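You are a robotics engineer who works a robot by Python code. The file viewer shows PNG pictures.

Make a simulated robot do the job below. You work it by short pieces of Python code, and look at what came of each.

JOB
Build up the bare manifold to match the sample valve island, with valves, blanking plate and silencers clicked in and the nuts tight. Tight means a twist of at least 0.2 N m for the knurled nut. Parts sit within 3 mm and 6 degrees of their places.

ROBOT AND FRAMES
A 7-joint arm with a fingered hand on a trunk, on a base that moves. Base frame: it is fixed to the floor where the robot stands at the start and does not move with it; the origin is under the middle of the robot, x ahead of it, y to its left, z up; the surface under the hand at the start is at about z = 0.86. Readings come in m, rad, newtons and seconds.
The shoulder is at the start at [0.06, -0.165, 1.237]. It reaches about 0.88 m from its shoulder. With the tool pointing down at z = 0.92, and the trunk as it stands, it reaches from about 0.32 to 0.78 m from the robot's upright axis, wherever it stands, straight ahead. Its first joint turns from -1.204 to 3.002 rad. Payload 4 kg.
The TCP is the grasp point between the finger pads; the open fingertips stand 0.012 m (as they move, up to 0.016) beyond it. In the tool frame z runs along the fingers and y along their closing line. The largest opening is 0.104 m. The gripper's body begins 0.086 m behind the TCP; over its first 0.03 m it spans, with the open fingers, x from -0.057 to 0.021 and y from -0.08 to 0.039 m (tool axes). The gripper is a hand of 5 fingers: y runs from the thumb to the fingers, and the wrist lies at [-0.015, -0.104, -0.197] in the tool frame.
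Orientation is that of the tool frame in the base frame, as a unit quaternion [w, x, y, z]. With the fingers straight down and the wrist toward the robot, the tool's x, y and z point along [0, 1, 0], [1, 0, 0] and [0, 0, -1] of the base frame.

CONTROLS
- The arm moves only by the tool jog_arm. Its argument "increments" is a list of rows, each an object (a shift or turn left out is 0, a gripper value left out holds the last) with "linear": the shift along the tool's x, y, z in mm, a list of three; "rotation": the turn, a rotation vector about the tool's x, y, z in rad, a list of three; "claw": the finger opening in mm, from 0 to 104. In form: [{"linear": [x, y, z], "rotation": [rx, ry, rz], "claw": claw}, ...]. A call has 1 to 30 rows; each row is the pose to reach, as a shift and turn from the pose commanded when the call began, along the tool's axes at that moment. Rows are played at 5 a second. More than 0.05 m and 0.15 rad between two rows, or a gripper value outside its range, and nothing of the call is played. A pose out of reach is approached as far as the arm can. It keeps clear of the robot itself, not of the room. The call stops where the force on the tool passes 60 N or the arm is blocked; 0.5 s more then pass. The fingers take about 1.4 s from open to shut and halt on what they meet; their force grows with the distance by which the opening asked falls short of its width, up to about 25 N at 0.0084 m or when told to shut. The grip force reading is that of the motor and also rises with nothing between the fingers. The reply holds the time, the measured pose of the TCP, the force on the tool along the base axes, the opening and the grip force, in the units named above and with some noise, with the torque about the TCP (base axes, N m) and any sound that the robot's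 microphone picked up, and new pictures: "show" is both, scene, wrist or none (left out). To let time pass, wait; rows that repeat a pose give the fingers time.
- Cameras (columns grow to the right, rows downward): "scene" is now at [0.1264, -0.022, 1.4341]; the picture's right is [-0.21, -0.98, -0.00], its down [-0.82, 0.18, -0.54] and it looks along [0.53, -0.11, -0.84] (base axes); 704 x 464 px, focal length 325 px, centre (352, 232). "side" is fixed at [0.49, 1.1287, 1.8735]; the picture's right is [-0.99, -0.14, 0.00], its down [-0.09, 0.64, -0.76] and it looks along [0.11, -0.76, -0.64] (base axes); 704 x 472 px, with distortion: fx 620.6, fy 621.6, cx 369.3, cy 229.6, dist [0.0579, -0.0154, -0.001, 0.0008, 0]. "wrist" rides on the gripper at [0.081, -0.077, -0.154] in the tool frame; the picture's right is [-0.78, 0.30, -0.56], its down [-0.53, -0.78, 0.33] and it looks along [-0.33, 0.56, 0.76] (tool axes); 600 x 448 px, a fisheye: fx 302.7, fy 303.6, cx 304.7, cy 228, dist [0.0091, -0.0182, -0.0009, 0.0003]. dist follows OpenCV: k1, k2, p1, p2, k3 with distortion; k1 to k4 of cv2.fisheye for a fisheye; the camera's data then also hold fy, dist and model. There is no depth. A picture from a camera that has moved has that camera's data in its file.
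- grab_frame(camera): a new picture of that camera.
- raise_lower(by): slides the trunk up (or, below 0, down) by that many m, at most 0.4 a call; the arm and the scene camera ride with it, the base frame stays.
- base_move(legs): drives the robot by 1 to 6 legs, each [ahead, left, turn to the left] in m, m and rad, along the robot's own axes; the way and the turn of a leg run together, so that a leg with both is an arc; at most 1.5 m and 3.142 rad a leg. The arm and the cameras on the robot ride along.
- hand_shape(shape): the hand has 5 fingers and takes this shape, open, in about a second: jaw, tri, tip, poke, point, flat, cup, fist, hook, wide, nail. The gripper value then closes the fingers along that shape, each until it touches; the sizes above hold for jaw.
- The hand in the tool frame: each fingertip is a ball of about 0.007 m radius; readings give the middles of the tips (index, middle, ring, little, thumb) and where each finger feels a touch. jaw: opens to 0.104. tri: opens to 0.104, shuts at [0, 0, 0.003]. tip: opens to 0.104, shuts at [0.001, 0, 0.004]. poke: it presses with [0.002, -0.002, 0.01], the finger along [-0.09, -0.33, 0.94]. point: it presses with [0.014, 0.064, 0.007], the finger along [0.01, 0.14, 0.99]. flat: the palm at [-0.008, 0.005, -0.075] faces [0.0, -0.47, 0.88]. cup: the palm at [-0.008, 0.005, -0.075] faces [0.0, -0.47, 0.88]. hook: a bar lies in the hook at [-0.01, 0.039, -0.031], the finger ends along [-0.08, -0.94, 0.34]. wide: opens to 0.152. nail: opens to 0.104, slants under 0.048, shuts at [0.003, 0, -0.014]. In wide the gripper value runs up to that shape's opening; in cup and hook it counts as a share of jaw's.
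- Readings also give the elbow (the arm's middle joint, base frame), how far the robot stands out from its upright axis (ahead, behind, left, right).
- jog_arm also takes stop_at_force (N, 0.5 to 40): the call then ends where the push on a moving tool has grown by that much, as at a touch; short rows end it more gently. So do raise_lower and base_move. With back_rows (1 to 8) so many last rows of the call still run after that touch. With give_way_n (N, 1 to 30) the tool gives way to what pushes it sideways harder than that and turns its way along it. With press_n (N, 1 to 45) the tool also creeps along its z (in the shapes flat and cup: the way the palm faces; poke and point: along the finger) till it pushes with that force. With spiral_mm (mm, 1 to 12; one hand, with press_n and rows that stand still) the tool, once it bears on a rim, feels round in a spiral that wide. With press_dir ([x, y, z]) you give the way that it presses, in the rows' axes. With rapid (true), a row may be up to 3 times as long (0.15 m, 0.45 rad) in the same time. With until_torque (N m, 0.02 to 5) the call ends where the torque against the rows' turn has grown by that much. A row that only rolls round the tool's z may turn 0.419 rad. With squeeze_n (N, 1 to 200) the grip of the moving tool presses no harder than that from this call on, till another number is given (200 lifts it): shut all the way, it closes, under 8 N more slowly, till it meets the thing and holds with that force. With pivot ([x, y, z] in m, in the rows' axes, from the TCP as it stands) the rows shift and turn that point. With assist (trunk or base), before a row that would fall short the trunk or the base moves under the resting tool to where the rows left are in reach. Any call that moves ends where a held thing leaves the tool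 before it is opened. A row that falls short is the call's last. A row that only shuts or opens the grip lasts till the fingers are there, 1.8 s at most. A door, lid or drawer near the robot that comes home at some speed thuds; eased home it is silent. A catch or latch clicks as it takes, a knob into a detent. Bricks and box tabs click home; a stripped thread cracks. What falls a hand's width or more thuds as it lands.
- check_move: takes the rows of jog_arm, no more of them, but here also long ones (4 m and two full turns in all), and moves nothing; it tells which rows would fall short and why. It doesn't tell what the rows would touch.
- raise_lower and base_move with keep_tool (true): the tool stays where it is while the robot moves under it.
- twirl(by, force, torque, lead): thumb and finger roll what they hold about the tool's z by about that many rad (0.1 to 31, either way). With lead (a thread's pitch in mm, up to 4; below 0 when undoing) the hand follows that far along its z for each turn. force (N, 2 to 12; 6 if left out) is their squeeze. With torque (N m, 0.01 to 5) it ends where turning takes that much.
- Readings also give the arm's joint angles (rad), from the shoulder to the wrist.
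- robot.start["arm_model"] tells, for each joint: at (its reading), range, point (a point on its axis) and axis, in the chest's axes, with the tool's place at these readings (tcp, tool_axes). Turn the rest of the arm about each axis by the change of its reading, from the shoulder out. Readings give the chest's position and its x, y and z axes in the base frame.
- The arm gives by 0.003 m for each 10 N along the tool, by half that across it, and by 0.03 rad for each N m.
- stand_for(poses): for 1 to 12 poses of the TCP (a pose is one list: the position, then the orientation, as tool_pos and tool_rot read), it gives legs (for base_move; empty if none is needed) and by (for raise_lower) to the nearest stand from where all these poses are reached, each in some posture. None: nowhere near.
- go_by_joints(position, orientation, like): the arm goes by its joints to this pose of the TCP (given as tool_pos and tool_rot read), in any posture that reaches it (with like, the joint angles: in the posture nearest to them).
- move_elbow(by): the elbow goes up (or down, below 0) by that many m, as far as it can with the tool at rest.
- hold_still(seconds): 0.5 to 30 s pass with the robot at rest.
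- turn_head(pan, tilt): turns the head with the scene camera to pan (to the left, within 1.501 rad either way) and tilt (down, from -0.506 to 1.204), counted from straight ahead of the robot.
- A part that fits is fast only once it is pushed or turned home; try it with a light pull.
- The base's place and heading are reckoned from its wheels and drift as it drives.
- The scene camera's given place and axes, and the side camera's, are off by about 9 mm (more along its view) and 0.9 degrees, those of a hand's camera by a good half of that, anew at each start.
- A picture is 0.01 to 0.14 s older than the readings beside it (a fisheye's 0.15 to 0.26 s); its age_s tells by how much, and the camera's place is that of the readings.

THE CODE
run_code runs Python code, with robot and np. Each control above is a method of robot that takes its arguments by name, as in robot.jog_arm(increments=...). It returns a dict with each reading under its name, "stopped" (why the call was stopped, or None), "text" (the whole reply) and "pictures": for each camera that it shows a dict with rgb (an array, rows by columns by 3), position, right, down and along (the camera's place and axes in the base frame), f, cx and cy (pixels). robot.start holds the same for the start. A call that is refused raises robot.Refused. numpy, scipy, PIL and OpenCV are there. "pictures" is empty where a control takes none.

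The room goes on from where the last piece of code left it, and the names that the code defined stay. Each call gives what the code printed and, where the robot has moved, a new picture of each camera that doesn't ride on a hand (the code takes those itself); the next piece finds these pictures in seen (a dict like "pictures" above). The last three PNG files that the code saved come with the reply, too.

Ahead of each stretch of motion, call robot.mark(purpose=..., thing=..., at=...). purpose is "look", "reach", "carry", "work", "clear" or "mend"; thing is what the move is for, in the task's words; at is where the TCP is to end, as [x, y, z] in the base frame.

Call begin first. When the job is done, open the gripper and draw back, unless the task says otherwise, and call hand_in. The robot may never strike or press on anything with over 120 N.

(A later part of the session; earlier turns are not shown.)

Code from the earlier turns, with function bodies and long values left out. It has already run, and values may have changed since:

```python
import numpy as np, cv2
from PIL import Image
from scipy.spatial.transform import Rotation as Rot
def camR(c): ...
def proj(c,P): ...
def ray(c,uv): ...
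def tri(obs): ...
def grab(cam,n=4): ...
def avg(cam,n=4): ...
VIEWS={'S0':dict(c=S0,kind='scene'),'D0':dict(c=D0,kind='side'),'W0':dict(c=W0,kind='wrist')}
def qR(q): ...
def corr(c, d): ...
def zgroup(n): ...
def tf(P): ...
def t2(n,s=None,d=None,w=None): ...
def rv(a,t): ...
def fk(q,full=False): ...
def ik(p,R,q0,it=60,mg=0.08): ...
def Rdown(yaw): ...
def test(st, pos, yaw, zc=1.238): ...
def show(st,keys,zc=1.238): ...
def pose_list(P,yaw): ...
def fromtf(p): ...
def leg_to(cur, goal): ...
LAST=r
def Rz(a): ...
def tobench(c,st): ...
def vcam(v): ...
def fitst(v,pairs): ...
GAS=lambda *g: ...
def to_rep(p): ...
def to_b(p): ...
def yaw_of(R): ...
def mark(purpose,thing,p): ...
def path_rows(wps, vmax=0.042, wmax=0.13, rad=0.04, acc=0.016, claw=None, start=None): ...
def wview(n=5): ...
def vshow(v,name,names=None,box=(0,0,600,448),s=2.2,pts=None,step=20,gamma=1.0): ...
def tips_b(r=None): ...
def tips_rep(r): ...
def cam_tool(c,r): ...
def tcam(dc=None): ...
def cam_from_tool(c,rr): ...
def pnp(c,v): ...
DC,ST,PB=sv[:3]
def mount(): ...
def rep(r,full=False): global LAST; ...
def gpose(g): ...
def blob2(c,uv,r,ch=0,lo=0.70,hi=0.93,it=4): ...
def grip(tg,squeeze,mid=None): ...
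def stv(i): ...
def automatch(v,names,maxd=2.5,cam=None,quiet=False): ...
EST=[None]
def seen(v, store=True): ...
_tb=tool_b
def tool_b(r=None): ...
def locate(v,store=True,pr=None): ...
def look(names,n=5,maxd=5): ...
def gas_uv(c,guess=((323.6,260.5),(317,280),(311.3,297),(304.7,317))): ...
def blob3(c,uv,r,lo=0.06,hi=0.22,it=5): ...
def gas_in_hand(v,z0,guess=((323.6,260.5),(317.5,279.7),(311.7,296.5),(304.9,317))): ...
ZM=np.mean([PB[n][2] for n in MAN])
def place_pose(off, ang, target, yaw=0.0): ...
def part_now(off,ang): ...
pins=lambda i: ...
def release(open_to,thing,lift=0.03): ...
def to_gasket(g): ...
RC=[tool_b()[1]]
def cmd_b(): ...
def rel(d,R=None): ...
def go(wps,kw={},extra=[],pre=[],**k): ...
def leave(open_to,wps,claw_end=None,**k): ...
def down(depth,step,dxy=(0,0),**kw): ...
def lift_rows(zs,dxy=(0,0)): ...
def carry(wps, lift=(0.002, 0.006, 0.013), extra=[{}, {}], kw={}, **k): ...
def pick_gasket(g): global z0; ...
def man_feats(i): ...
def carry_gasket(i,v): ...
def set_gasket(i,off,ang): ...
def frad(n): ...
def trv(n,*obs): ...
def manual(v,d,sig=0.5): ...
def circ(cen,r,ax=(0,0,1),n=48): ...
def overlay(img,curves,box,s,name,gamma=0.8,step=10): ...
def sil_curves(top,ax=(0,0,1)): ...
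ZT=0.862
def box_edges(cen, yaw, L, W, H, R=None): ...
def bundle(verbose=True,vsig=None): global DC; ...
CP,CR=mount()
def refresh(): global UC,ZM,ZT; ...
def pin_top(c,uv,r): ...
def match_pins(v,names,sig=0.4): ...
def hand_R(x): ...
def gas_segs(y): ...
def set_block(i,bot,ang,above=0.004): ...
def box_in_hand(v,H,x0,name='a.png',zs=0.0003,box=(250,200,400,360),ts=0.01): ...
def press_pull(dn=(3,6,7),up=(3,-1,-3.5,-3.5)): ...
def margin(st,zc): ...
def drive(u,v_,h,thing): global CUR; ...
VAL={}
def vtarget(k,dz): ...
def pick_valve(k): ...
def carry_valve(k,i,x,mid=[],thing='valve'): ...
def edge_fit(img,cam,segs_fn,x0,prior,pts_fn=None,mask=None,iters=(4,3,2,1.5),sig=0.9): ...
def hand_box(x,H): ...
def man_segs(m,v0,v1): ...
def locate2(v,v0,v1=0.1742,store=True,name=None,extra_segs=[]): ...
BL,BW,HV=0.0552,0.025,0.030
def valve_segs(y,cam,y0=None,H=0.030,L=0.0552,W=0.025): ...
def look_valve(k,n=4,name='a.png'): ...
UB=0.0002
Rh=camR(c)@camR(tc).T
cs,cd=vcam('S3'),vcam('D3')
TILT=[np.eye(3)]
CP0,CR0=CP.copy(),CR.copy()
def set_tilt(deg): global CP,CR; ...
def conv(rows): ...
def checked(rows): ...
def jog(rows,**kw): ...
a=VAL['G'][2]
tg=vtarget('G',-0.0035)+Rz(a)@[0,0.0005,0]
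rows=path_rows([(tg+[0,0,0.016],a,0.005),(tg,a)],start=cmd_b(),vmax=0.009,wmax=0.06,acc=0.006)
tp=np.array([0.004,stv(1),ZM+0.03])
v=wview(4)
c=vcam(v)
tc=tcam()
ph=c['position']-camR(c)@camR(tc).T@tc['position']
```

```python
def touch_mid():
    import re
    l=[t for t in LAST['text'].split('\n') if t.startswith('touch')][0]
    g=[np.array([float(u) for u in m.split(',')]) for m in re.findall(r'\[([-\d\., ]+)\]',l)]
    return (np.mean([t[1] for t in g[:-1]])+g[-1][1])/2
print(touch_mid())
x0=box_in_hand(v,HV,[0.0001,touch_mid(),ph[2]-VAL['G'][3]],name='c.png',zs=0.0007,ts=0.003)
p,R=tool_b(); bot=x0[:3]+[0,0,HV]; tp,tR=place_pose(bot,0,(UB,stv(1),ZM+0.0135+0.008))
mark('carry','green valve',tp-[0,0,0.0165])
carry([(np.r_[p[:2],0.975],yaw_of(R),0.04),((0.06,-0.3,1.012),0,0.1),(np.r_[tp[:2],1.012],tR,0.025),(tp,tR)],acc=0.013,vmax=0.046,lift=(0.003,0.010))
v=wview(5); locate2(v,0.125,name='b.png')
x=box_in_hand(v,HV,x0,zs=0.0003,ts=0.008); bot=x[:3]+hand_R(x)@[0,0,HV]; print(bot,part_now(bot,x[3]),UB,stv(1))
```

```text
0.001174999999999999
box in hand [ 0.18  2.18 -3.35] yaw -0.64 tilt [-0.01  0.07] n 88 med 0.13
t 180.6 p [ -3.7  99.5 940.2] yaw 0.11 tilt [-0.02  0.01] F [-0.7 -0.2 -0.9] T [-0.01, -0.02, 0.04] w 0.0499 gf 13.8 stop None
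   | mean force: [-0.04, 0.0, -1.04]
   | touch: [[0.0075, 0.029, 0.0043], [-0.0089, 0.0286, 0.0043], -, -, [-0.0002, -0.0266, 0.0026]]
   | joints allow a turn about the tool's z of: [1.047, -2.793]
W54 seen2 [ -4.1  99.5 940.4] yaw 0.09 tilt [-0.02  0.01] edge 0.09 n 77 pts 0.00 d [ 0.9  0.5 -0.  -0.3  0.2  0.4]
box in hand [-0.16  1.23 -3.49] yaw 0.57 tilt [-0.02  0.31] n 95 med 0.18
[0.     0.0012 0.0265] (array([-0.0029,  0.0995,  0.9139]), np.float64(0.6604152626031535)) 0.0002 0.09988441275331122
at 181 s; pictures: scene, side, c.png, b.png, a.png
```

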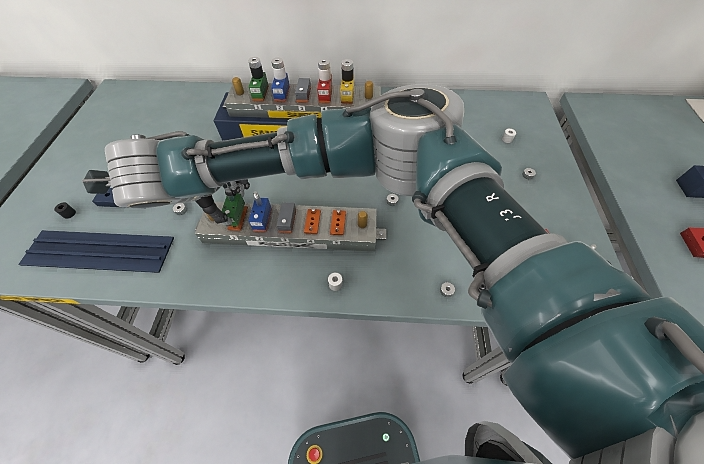

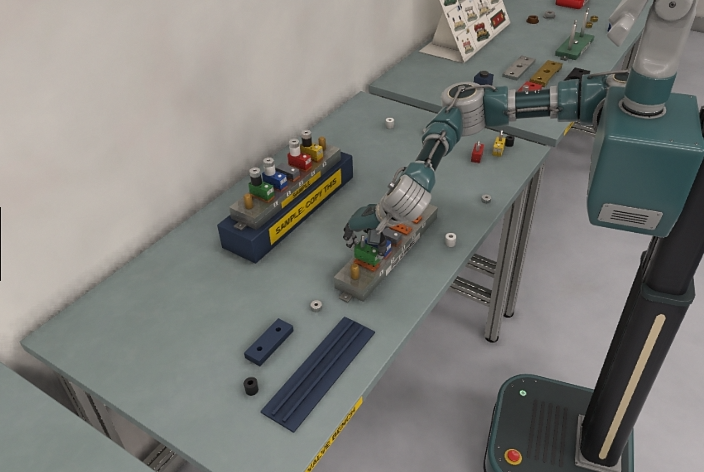

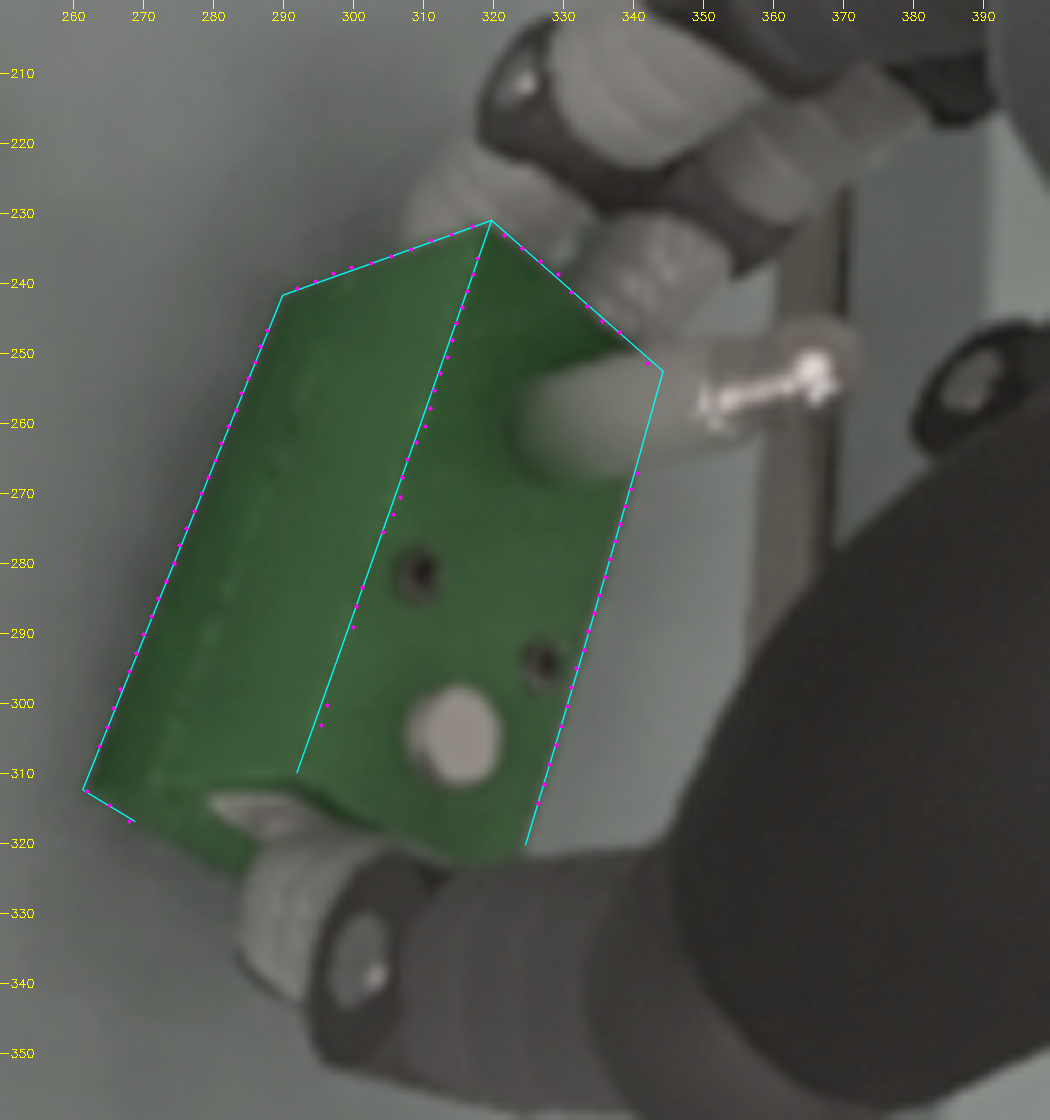

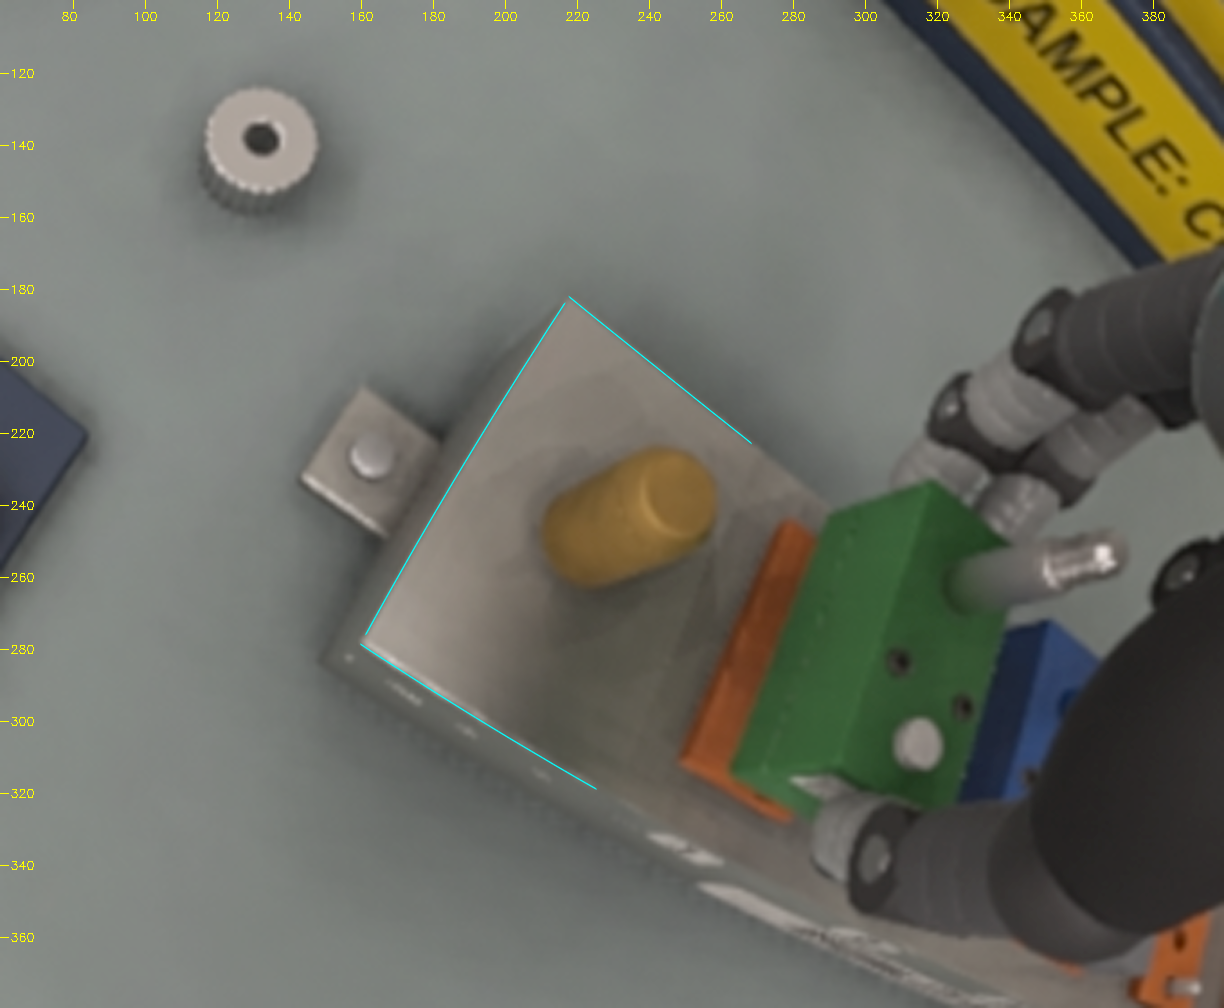

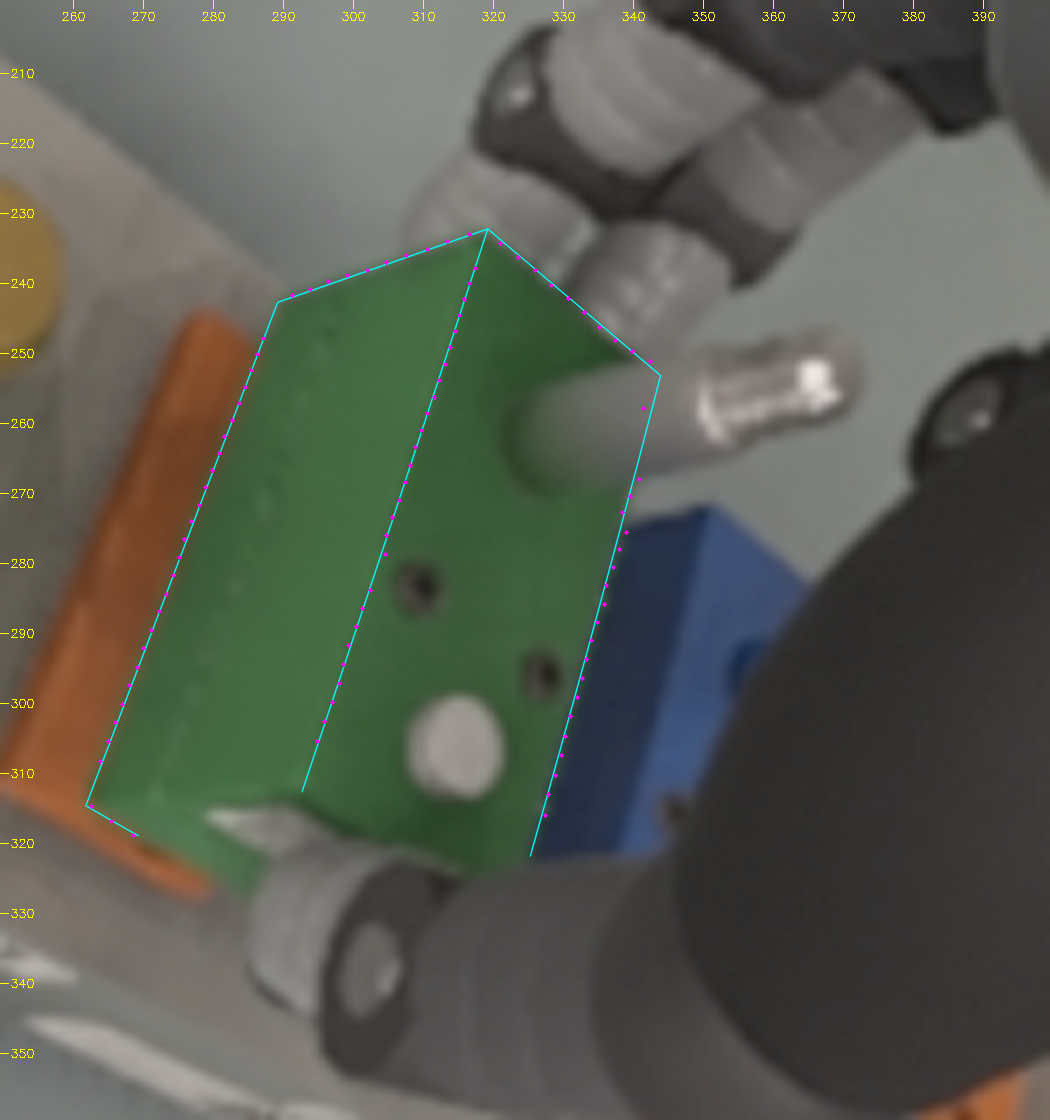

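```python
import inspect
print(bot,x,LAST['width'])
mark('carry','green valve',(UB,stv(1),ZM+0.032))
h=set_block(1,bot,x[3],above=0.003)
Image.fromarray(avg('wrist',2)['rgb']).resize((1200,896)).save('a.png')
```

```text
[0.     0.0012 0.0265] [-0.0002  0.0012 -0.0035  0.01   -0.0004  0.0055] 0.0499
t 183.0 p [ -0.3  99.2 928.2] yaw -0.37 tilt [-0.16 -0.01] F [-0.6 -0.2  0.4] T [0.0, 0.01, -0.02] w 0.0499 gf 13.9 stop stopped in row 7: the force on the tool changed by as much as was asked; the commanded pose now lies on the row's line, as far along as the tool got
   | touch: [[0.0097, 0.0294, 0.0033], [-0.0082, 0.0291, 0.0042], -, -, [0.0006, -0.0267, 0.0034]]
   | joints allow a turn about the tool's z of: [1.047, -2.793]
   | stopped in row 7: the force on the tool changed by as much as was asked; the commanded pose now lies on the row's line, as far along as the tool got
bottom over manifold 6.426506851136327
at 183 s; pictures: scene, side, a.png
```

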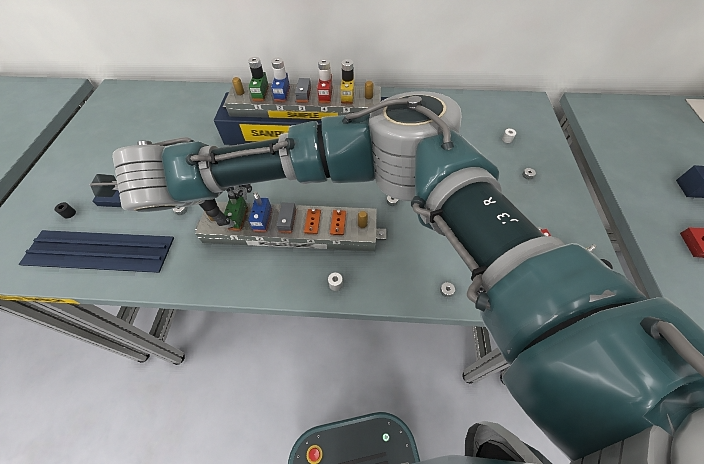

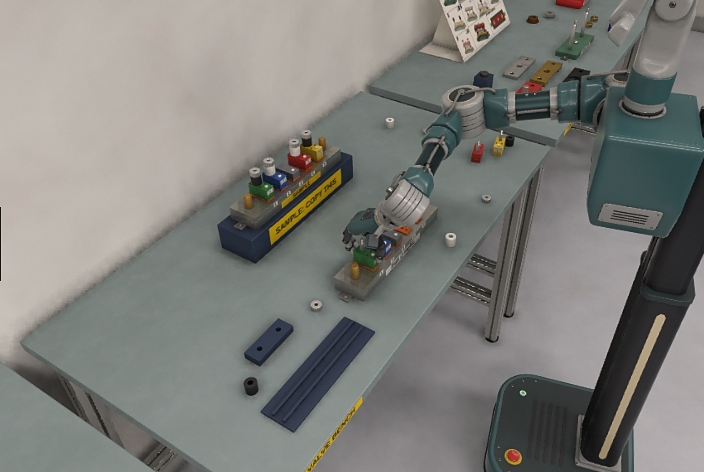

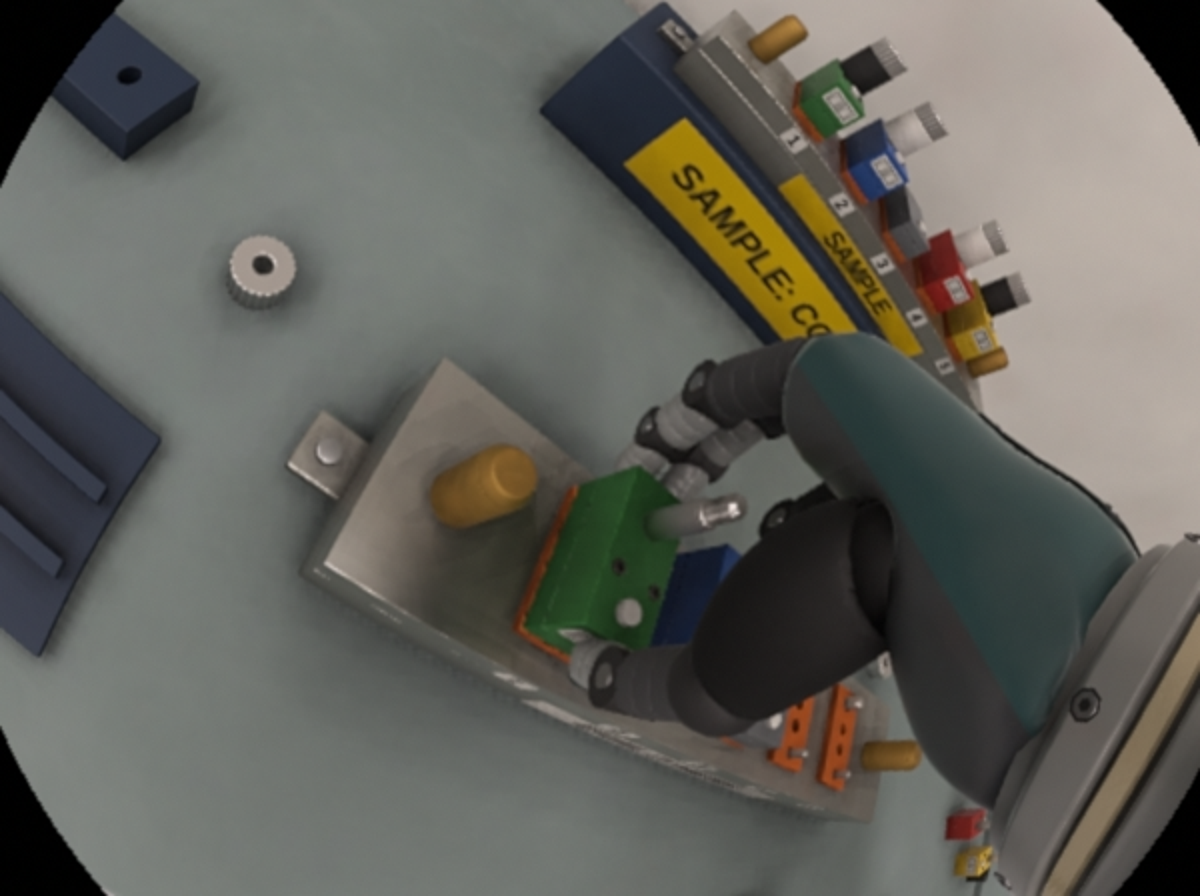

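```python
mark('work','green valve',(UB,stv(1),ZM+0.030))
r=jog([{'linear':[0,0,z]} for z in (3,5.5,7,7)])
print(r['text'][-400:])
```

```text
t 183.8 p [  0.4 100.2 925.5] yaw -0.34 tilt [0.   0.19] F [-1.4  0.6  7.8] T [0.02, 0.0, 0.03] w 0.0502 gf 13.7 stop None
   | touch: [[0.0097, 0.0281, 0.0035], [-0.0091, 0.0285, 0.0019], -, -, [-0.0007, -0.028, 0.0028]]
   | joints allow a turn about the tool's z of: [1.047, -2.793]
   | heard: snap
88]
elbow: [0.4415, -0.1417, 1.1666]
joints allow a turn about the tool's z of: [1.047, -2.793]
trunk travel left (down, up): [-0.729, 0.181]
robot x, y, heading: [0.0794, 0.0643, -0.182]
stands out: [0.61, 0.24, 0.24, 0.24]
chest position: [0.0823, 0.0649, 1.2338]
chest axes: [[0.9845, -0.1754, -0.0017], [0.1754, 0.9845, 0.0004], [0.0016, -0.0007, 1.0]]
head pan, tilt: [-0.208, 0.998]
heard: snap
at 184 s; pictures: scene, side
```

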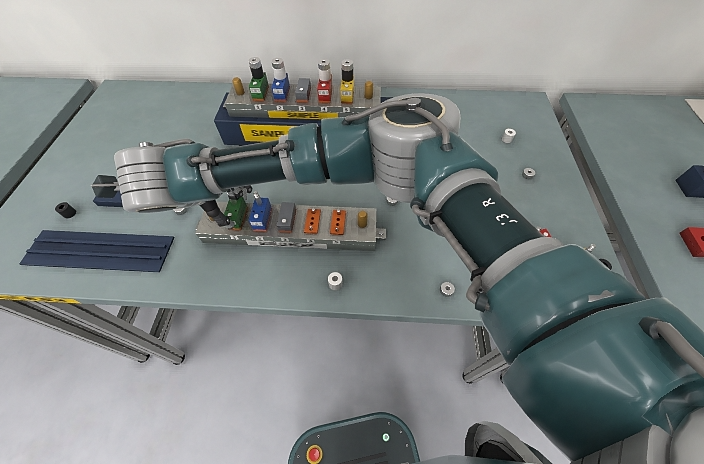

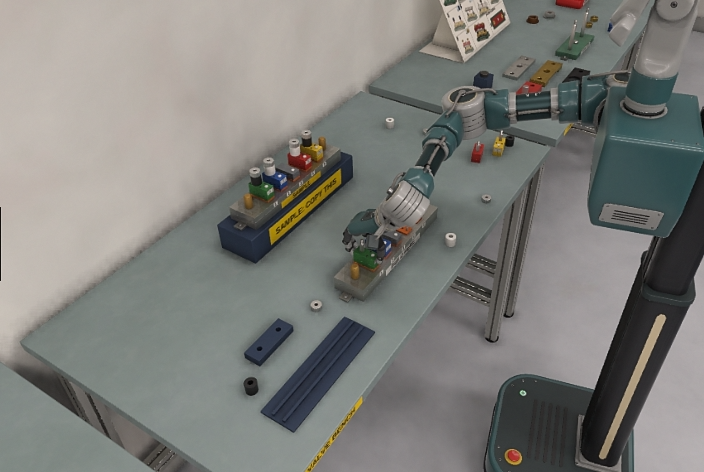

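```python
r=jog([{'linear':[0,0,-z]} for z in (4,7,9,9.5,9.5)])
print(r['force'])
print(VAL, {k:np.round(PB[k]*1000,1) for k in PB if k[0] in 'cn'})
```

```text
t 184.9 p [  0.2 100.8 927.6] yaw -0.36 tilt [-0.1  -0.06] F [ 0.2  1.5 -7.5] T [-0.01, -0.02, 0.09] w 0.0502 gf 14.0 stop None
   | touch: [[0.0092, 0.0274, 0.0044], [-0.0095, 0.0284, 0.0039], -, -, [0.0005, -0.0278, 0.0032]]
   | joints allow a turn about the tool's z of: [1.047, -2.793]
[0.8, 1.3, -7.5]
{'Y': array([-0.0457, -0.548 , -1.3325,  0.8893]), 'R': array([-0.0066, -0.4846,  1.8512,  0.8892]), 'B': array([ 0.0673, -0.5678, -1.2862,  0.8893]), 'G': array([ 0.2935, -0.5774, -0.2005,  0.8893])} {'cK1': array([ 17.1, 485.5, 883.5]), 'cK2': array([ -59.1, -597.9,  883.5]), 'cW1': array([-114.4, -103.3,  883.5]), 'cW2': array([ 300.7, -498.2,  883.5]), 'nA': array([ 38.1, 245.5, 871.1]), 'nB': array([  87.7, -209.6,  871.2]), 'nC': array([-116.3, -308.3,  871.2]), 'nD': array([ 181.1, -522.6,  871.1]), 'cRL': array([ 39.1, 174.5, 896.3])}
at 185 s; pictures: scene, side
```

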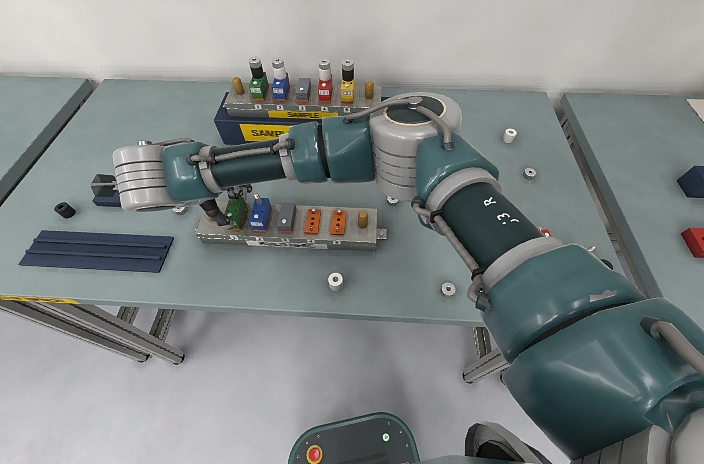

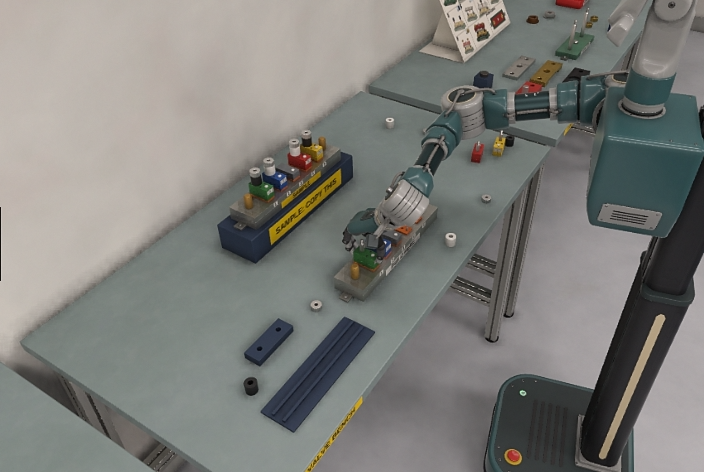

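```python
set_tilt(0)
p,R=cmd_b()
a=np.radians(-20); c0=PB['cK2'].copy(); tg=np.r_[c0[:2],0.9035]+Rdown(a)@[0.002,0,0]
mark('clear','green valve',np.r_[p[:2],1.0])
rows=[{'claw':66}]+path_rows([(np.r_[p[:2],1.005],R,0.03),(np.r_[tg[:2]+[0,0.0],0.985],a,0.05),(tg,a)],start=(p,R),claw=[(0,66),(0.15,66),(0.6,46),(1,46)],acc=0.012)
print(len(rows))
mark('reach','black coil',tg)
rows+= [dict(rows[-1]),dict(rows[-1])]
print(len(rows))
r=jog(checked(rows))
v=wview(4); c=vcam(v)
Image.fromarray(c['rgb']).resize((1200,896)).save('b.png')
overlay(c,[proj(c,circ(c0,0.0125)),proj(c,circ(c0,0.005)),proj(c,circ(np.r_[c0[:2],ZT],0.0125))],(230,190,390,370),6,'a.png',gamma=0.7)
```

```text
25
27
t 193.1 p [ -62.  -597.8  908.5] yaw -20.16 tilt [0.09 0.03] F [ 0.   0.4 -0.9] T [0.01, 0.02, 0.01] w 0.0457 gf 0.1 stop None
   | mean force: [-0.11, 0.19, -0.1]
   | joints allow a turn about the tool's z of: [2.094, -0.349]
at 193 s; pictures: scene, side, b.png, a.png
```

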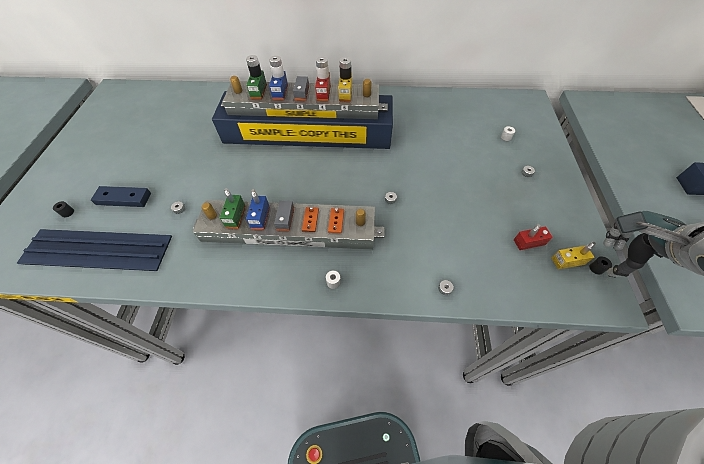

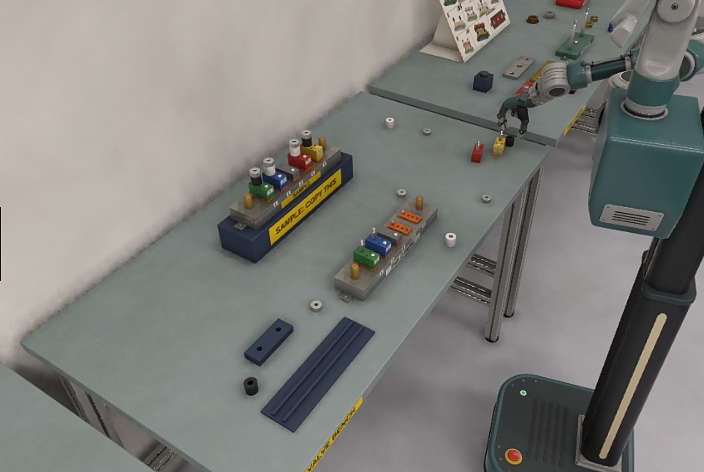

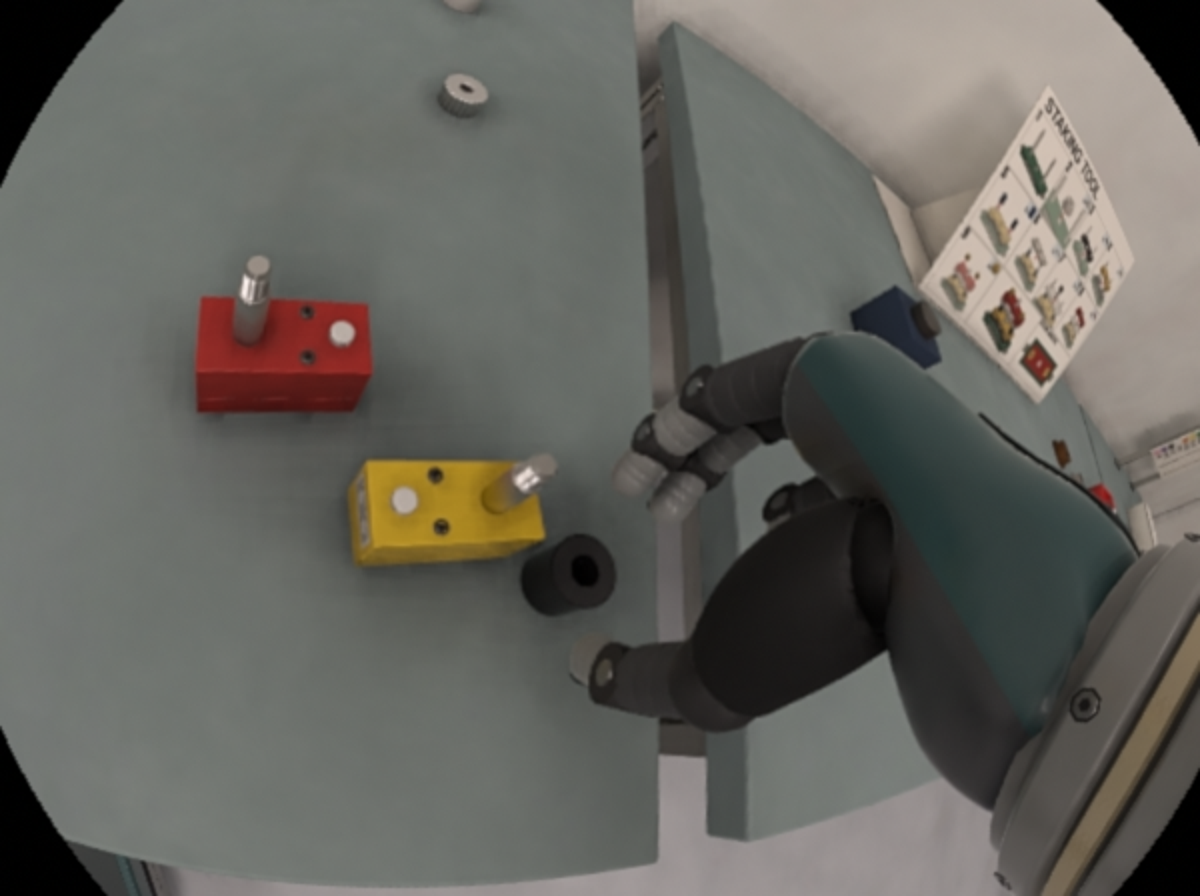

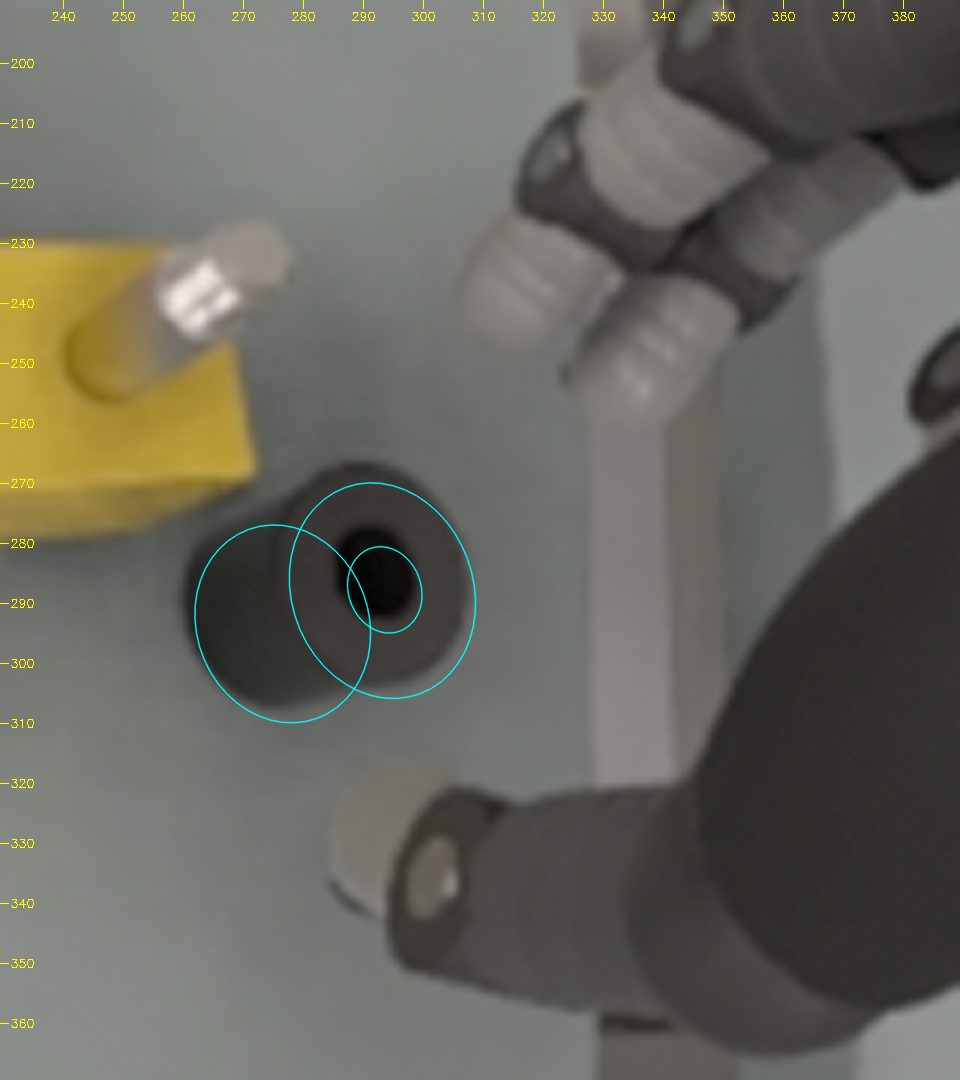

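```python
def ring(cen,r,ax,a0,a1,n,cam):
    # arc of a circle; angle 0 points toward the camera
    ax=np.array(ax,float); ax/=np.linalg.norm(ax); e=cam-cen; e=e-ax*(e@ax); e/=np.linalg.norm(e); f=np.cross(ax,e)
    t=np.radians(np.linspace(a0,a1,n+1)); P=cen+r*(np.cos(t)[:,None]*e+np.sin(t)[:,None]*f)
    return [(P[i],P[i+1]) for i in range(n)]
def cyl_segs(top,ax,R,r,H,cam,sides=True,bottom=True):
    ax=np.array(ax,float); ax/=np.linalg.norm(ax); cp=cam['position']
    S=ring(top,R,ax,-180,180,24,cp)+ring(top,r,ax,-180,180,16,cp)
    if bottom: S+=ring(top-ax*H,R,ax,-80,80,11,cp)
    if sides:
        e=cp-top; e=e-ax*(e@ax); d=np.linalg.norm(e); e/=d; f=np.cross(ax,e); th=np.arccos(R/d)
        for s in(1,-1):
            q=top+R*(np.cos(th)*e+s*np.sin(th)*f); S.append((q,q-ax*H))
    return S
def show_segs(img,cam,S,pts,box,s,name,gamma=0.6):
    im=overlay(img,[proj(cam,np.array([a,b])) for a,b in S],box,s,None,gamma=gamma)
    for q in pts: cv2.circle(im,tuple(int(round(t)) for t in (q-box[:2]+0.5)*s-0.5),2,(255,0,255),-1)
    Image.fromarray(im).save(name)
def bright(img,g=0.5): return 255*(img/255.0)**g
sf=lambda y:cyl_segs(np.r_[y[:2],y[2]+y[5]],(0,0,1),y[3],y[4],y[5],c)
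y,pts,e=edge_fit(bright(c['rgb']),c,sf,[c0[0]+0.001,c0[1]+0.0015,ZT,0.0127,0.0052,0.0235],np.array([.003,.003,.001,.001,.001,.002]),iters=(3,2,1.5))
print(np.round(y*1000,2),e); show_segs(c['rgb'],c,sf(y),pts,(250,255,320,320),12,'a.png')
# reach of the red valve
def reach(p,yaw,via=None):
    p0,R0_=cmd_b(); R=Rdown(np.radians(yaw)); rows=[]
    y0=np.degrees(yaw_of(R0_)); 
    for t in np.linspace(0,1,5)[1:]:
        Rt=Rdown(np.radians(y0+(yaw-y0)*t)); rows.append({'linear':list(R0_.T@(np.array(p)-p0)*1000*t),'rotation':list(Rot.from_matrix(R0_.T@Rt).as_rotvec())})
    return robot.check_move(increments=conv(rows))['text']
for yw in (106,16,-74): print(yw,reach(vtarget('R',-0.005),yw))
for yw in (-90,-80): print('st4',yw,reach((0,stv(4),0.927),yw))
```

```text
[ -57.25 -596.4   860.11   12.78    5.32   23.66] 0.15273369697154762
106 every row is in reach
fingertips at the last pose, as now bent (base frame): [[0.386, -0.39, 0.88], [0.403, -0.392, 0.88], [0.413, -0.431, 0.94], [0.423, -0.434, 0.947], [0.384, -0.451, 0.882]]
16 every row is in reach
fingertips at the last pose, as now bent (base frame): [[0.42, -0.417, 0.88], [0.417, -0.434, 0.881], [0.378, -0.444, 0.94], [0.375, -0.454, 0.947], [0.359, -0.416, 0.881]]
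-74 every row is in reach
fingertips at the last pose, as now bent (base frame): [[0.392, -0.451, 0.881], [0.376, -0.449, 0.881], [0.365, -0.409, 0.939], [0.355, -0.406, 0.946], [0.394, -0.39, 0.881]]
st4 -90 would fall short: row 4 (row 4: joint 6, 7 at its end (1 is at the shoulder); short by 0.044 m and 0.105 rad; another posture of the arm reaches the last pose; with assist the robot looks for a place from which the rows are in reach)
fingertips at the last pose, as now bent (base frame): [[0.574, -0.063, 0.922], [0.558, -0.055, 0.922], [0.56, -0.015, 0.981], [0.55, -0.009, 0.988], [0.593, -0.004, 0.923]]
st4 -80 every row is in reach
fingertips at the last pose, as now bent (base frame): [[0.579, -0.063, 0.922], [0.563, -0.059, 0.922], [0.557, -0.018, 0.981], [0.547, -0.015, 0.988], [0.587, -0.002, 0.923]]
at 193 s; pictures: scene, side, a.png
```

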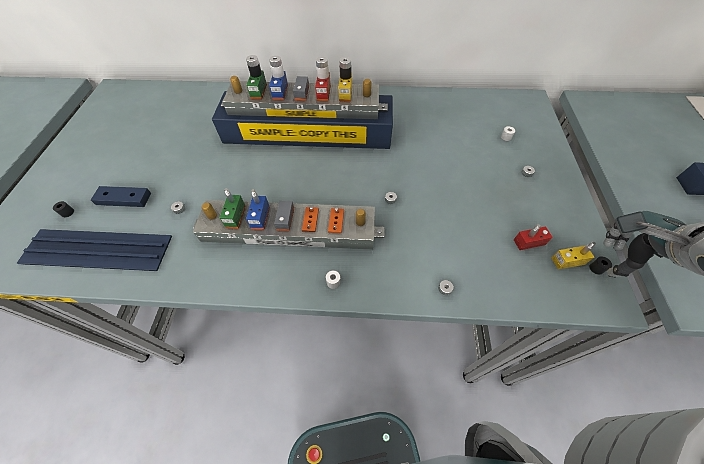

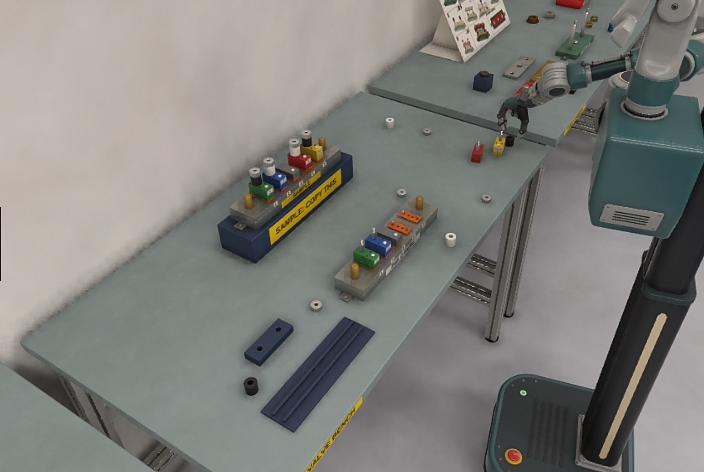

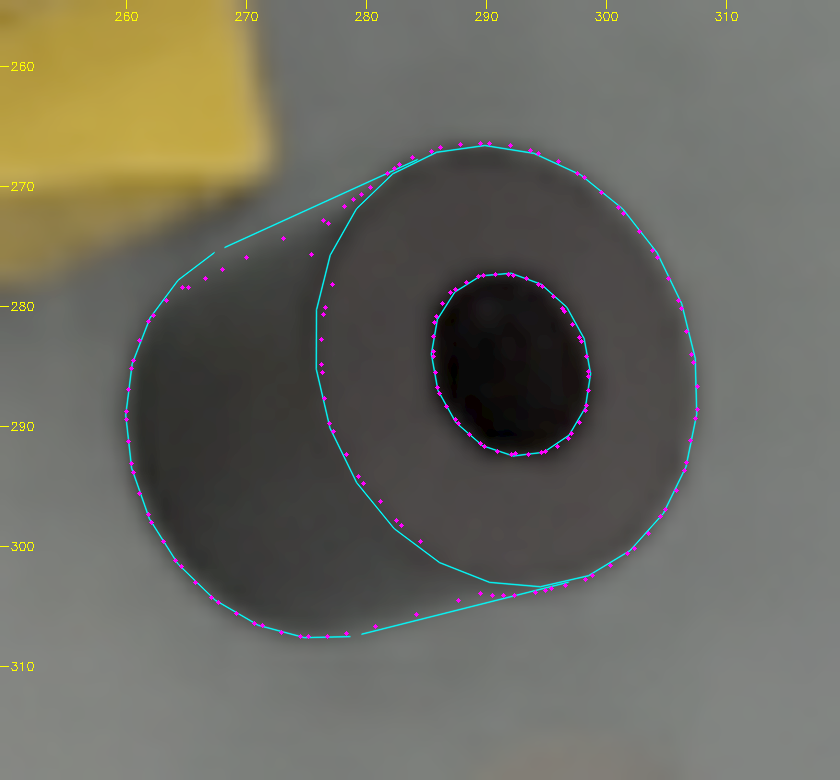

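```python
CRAD,CBORE,CH=0.01275,0.0053,0.0237
cc=np.r_[y[:2],y[2]+y[5]]; tg=np.r_[cc[:2],cc[2]-0.005]+Rdown(a)@[0.001,0,0]
mark('reach','black coil',tg)
go([(tg+[0,0,0.018],a,0.005),(tg,a)],vmax=0.009,acc=0.006,extra=[{'claw':36},{'claw':0}],kw=dict(squeeze_n=12))
print(LAST['text'])
def coil_in_hand(v,x0,name='a.png',zs=0.0007,ts=0.02,g=0.5):
    tc=tcam(); img=VIEWS[v]['c']['rgb']
    sf=lambda y:cyl_segs(y[:3],(y[3],y[4],-1),CRAD,CBORE,CH,tc,sides=False)
    x,pts,e=edge_fit(bright(img,g),tc,sf,np.r_[x0,0,0][:5],np.array([.003,.003,zs,ts,ts]),iters=(4,3,2,1.5))
    ax=np.r_[x[3:],-1]; ax/=np.linalg.norm(ax); b=x[:3]-ax*CH
    print('coil top',np.round(x[:3]*1000,2),'tilt',np.round(np.degrees(x[3:]),2),'bottom',np.round(b*1000,2),'e %.2f'%e,len(pts))
    show_segs(img,tc,sf(x),pts,(270,230,360,330),9,name); return x,b
v=wview(4); xc,bc=coil_in_hand(v,[-0.001,0,tool_b()[0][2]-cc[2]])
```

```text
t 196.1 p [ -55.9 -594.   879.8] yaw -20.11 tilt [0.01 0.04] F [-0.1  0.  -0.2] T [-0.02, 0.01, 0.02] w 0.0182 gf 5.2 stop None
   | mean force: [-0.09, 0.02, 0.17]
   | touch: [[0.0048, 0.0064, 0.0043], -, -, -, [-0.0001, -0.014, 0.0031]]
   | joints allow a turn about the tool's z of: [2.094, -0.349]
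time: 196.1
tool_pos: [0.2968, -0.5017, 0.8798]
tool_rot: [0.0, 0.924, 0.382, 0.0]
force: [-0.1, 0.1, -0.2]
mean force: [-0.09, 0.02, 0.17]
ft_torque: [-0.02, 0.01, 0.02]
width: 0.0182
grasp_force: 5.2
shape: tri
fingertips: [[0.0095, 0.01, 0.0034], [-0.0089, 0.0171, 0.0049], [-0.0249, -0.0071, -0.0565], [-0.0361, -0.0077, -0.062], [-0.0002, -0.0211, 0.003]]
touch: [[0.0048, 0.0064, 0.0043], -, -, -, [-0.0001, -0.014, 0.0031]]
joint angles: [1.595, 2.018, -2.086, 2.063, 0.677, -0.733, 1.103]
elbow: [-0.0752, -0.3961, 1.2177]
joints allow a turn about the tool's z of: [2.094, -0.349]
trunk travel left (down, up): [-0.724, 0.186]
robot x, y, heading: [0.0794, 0.0643, -0.182]
stands out: [0.359, 0.24, 0.24, 0.585]
chest position: [0.0801, 0.0603, 1.2288]
chest axes: [[0.9845, -0.1755, -0.0001], [0.1755, 0.9845, 0.0041], [-0.0006, -0.0041, 1.0]]
head pan, tilt: [-0.208, 0.998]
coil top [-4.08 -1.08 -3.41] tilt [0.09 0.62] bottom [-4.12 -1.34 20.29] e 0.25 142
at 196 s; pictures: scene, side, a.png
```

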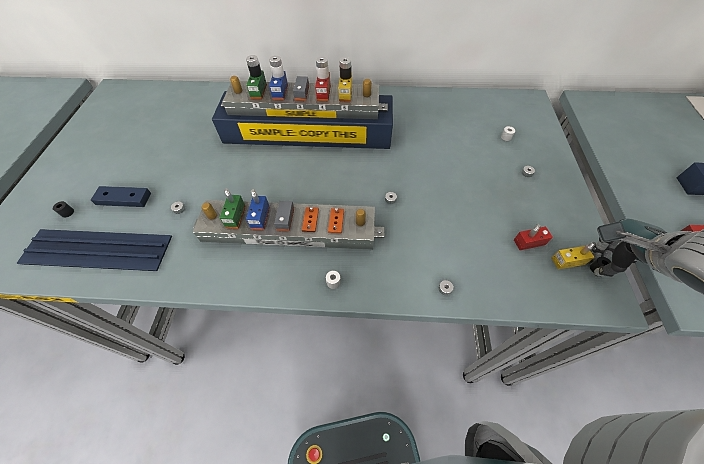

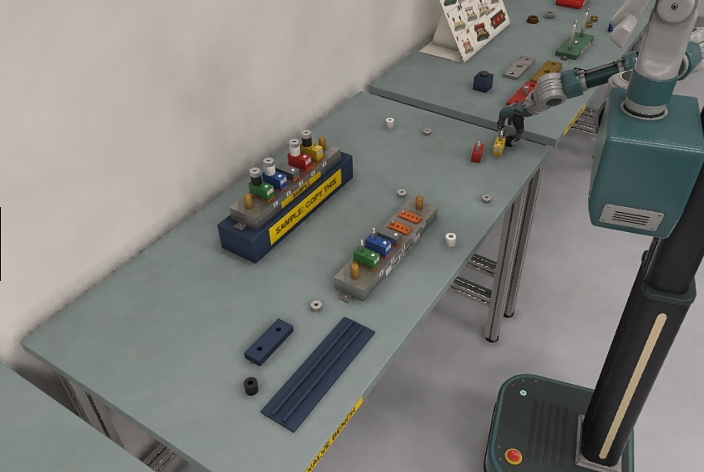

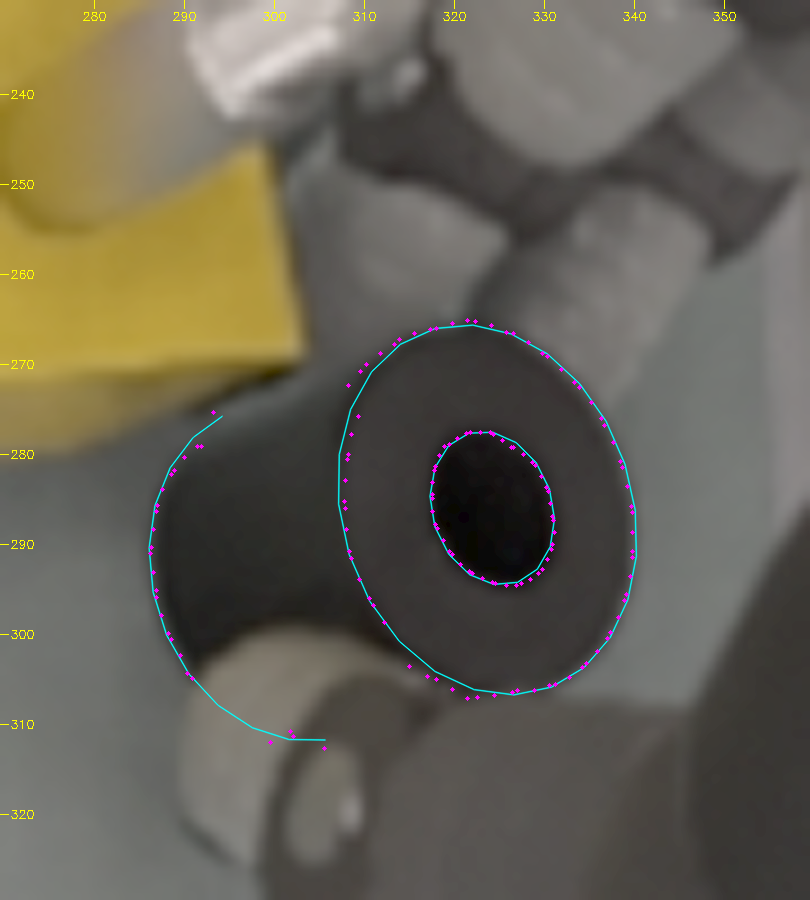

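```python
r=robot.hold_still(seconds=0.5); rep(r); print(r['text'][:600])
v=wview(4); xc,bc=coil_in_hand(v,xc[:3])
```

```text
t 196.6 p [ -56.  -594.1  879.6] yaw -20.12 tilt [-0.    0.04] F [ 0.2 -0.1 -0.5] T [0.0, 0.03, 0.0] w 0.0179 gf 8.5 stop None
   | mean force: [-0.14, 0.21, 0.4]
   | touch: [[0.0048, 0.0067, 0.0033], [-0.0078, 0.0108, 0.0043], -, -, [-0.0003, -0.0117, 0.0032]]
time: 196.6
tool_pos: [0.2967, -0.5017, 0.8796]
tool_rot: [0.0, 0.924, 0.382, 0.0]
force: [0.1, -0.2, -0.5]
mean force: [-0.14, 0.21, 0.4]
ft_torque: [0.0, 0.03, 0.0]
width: 0.0179
grasp_force: 8.5
shape: tri
fingertips: [[0.0083, 0.0108, 0.0034], [-0.0088, 0.016, 0.0039], [-0.025, -0.0062, -0.0601], [-0.0359, -0.0065, -0.0657], [0.001, -0.0183, 0.0026]]
touch: [[0.0048, 0.0067, 0.0033], [-0.0078, 0.0108, 0.0043], -, -, [-0.0003, -0.0117, 0.0032]]
joint angles: [1.595, 2.018, -2.087, 2.063, 0.677, -0.733, 1.105]
elbow: [-0.0752, -0.3961, 1.2177]
trunk travel left (down, up): [-0.724, 0.186]
ro
coil top [-5.2   0.15 -3.2 ] tilt [-0.58  0.99] bottom [-4.96 -0.26 20.5 ] e 0.20 140
at 197 s; pictures: scene, side, a.png
```

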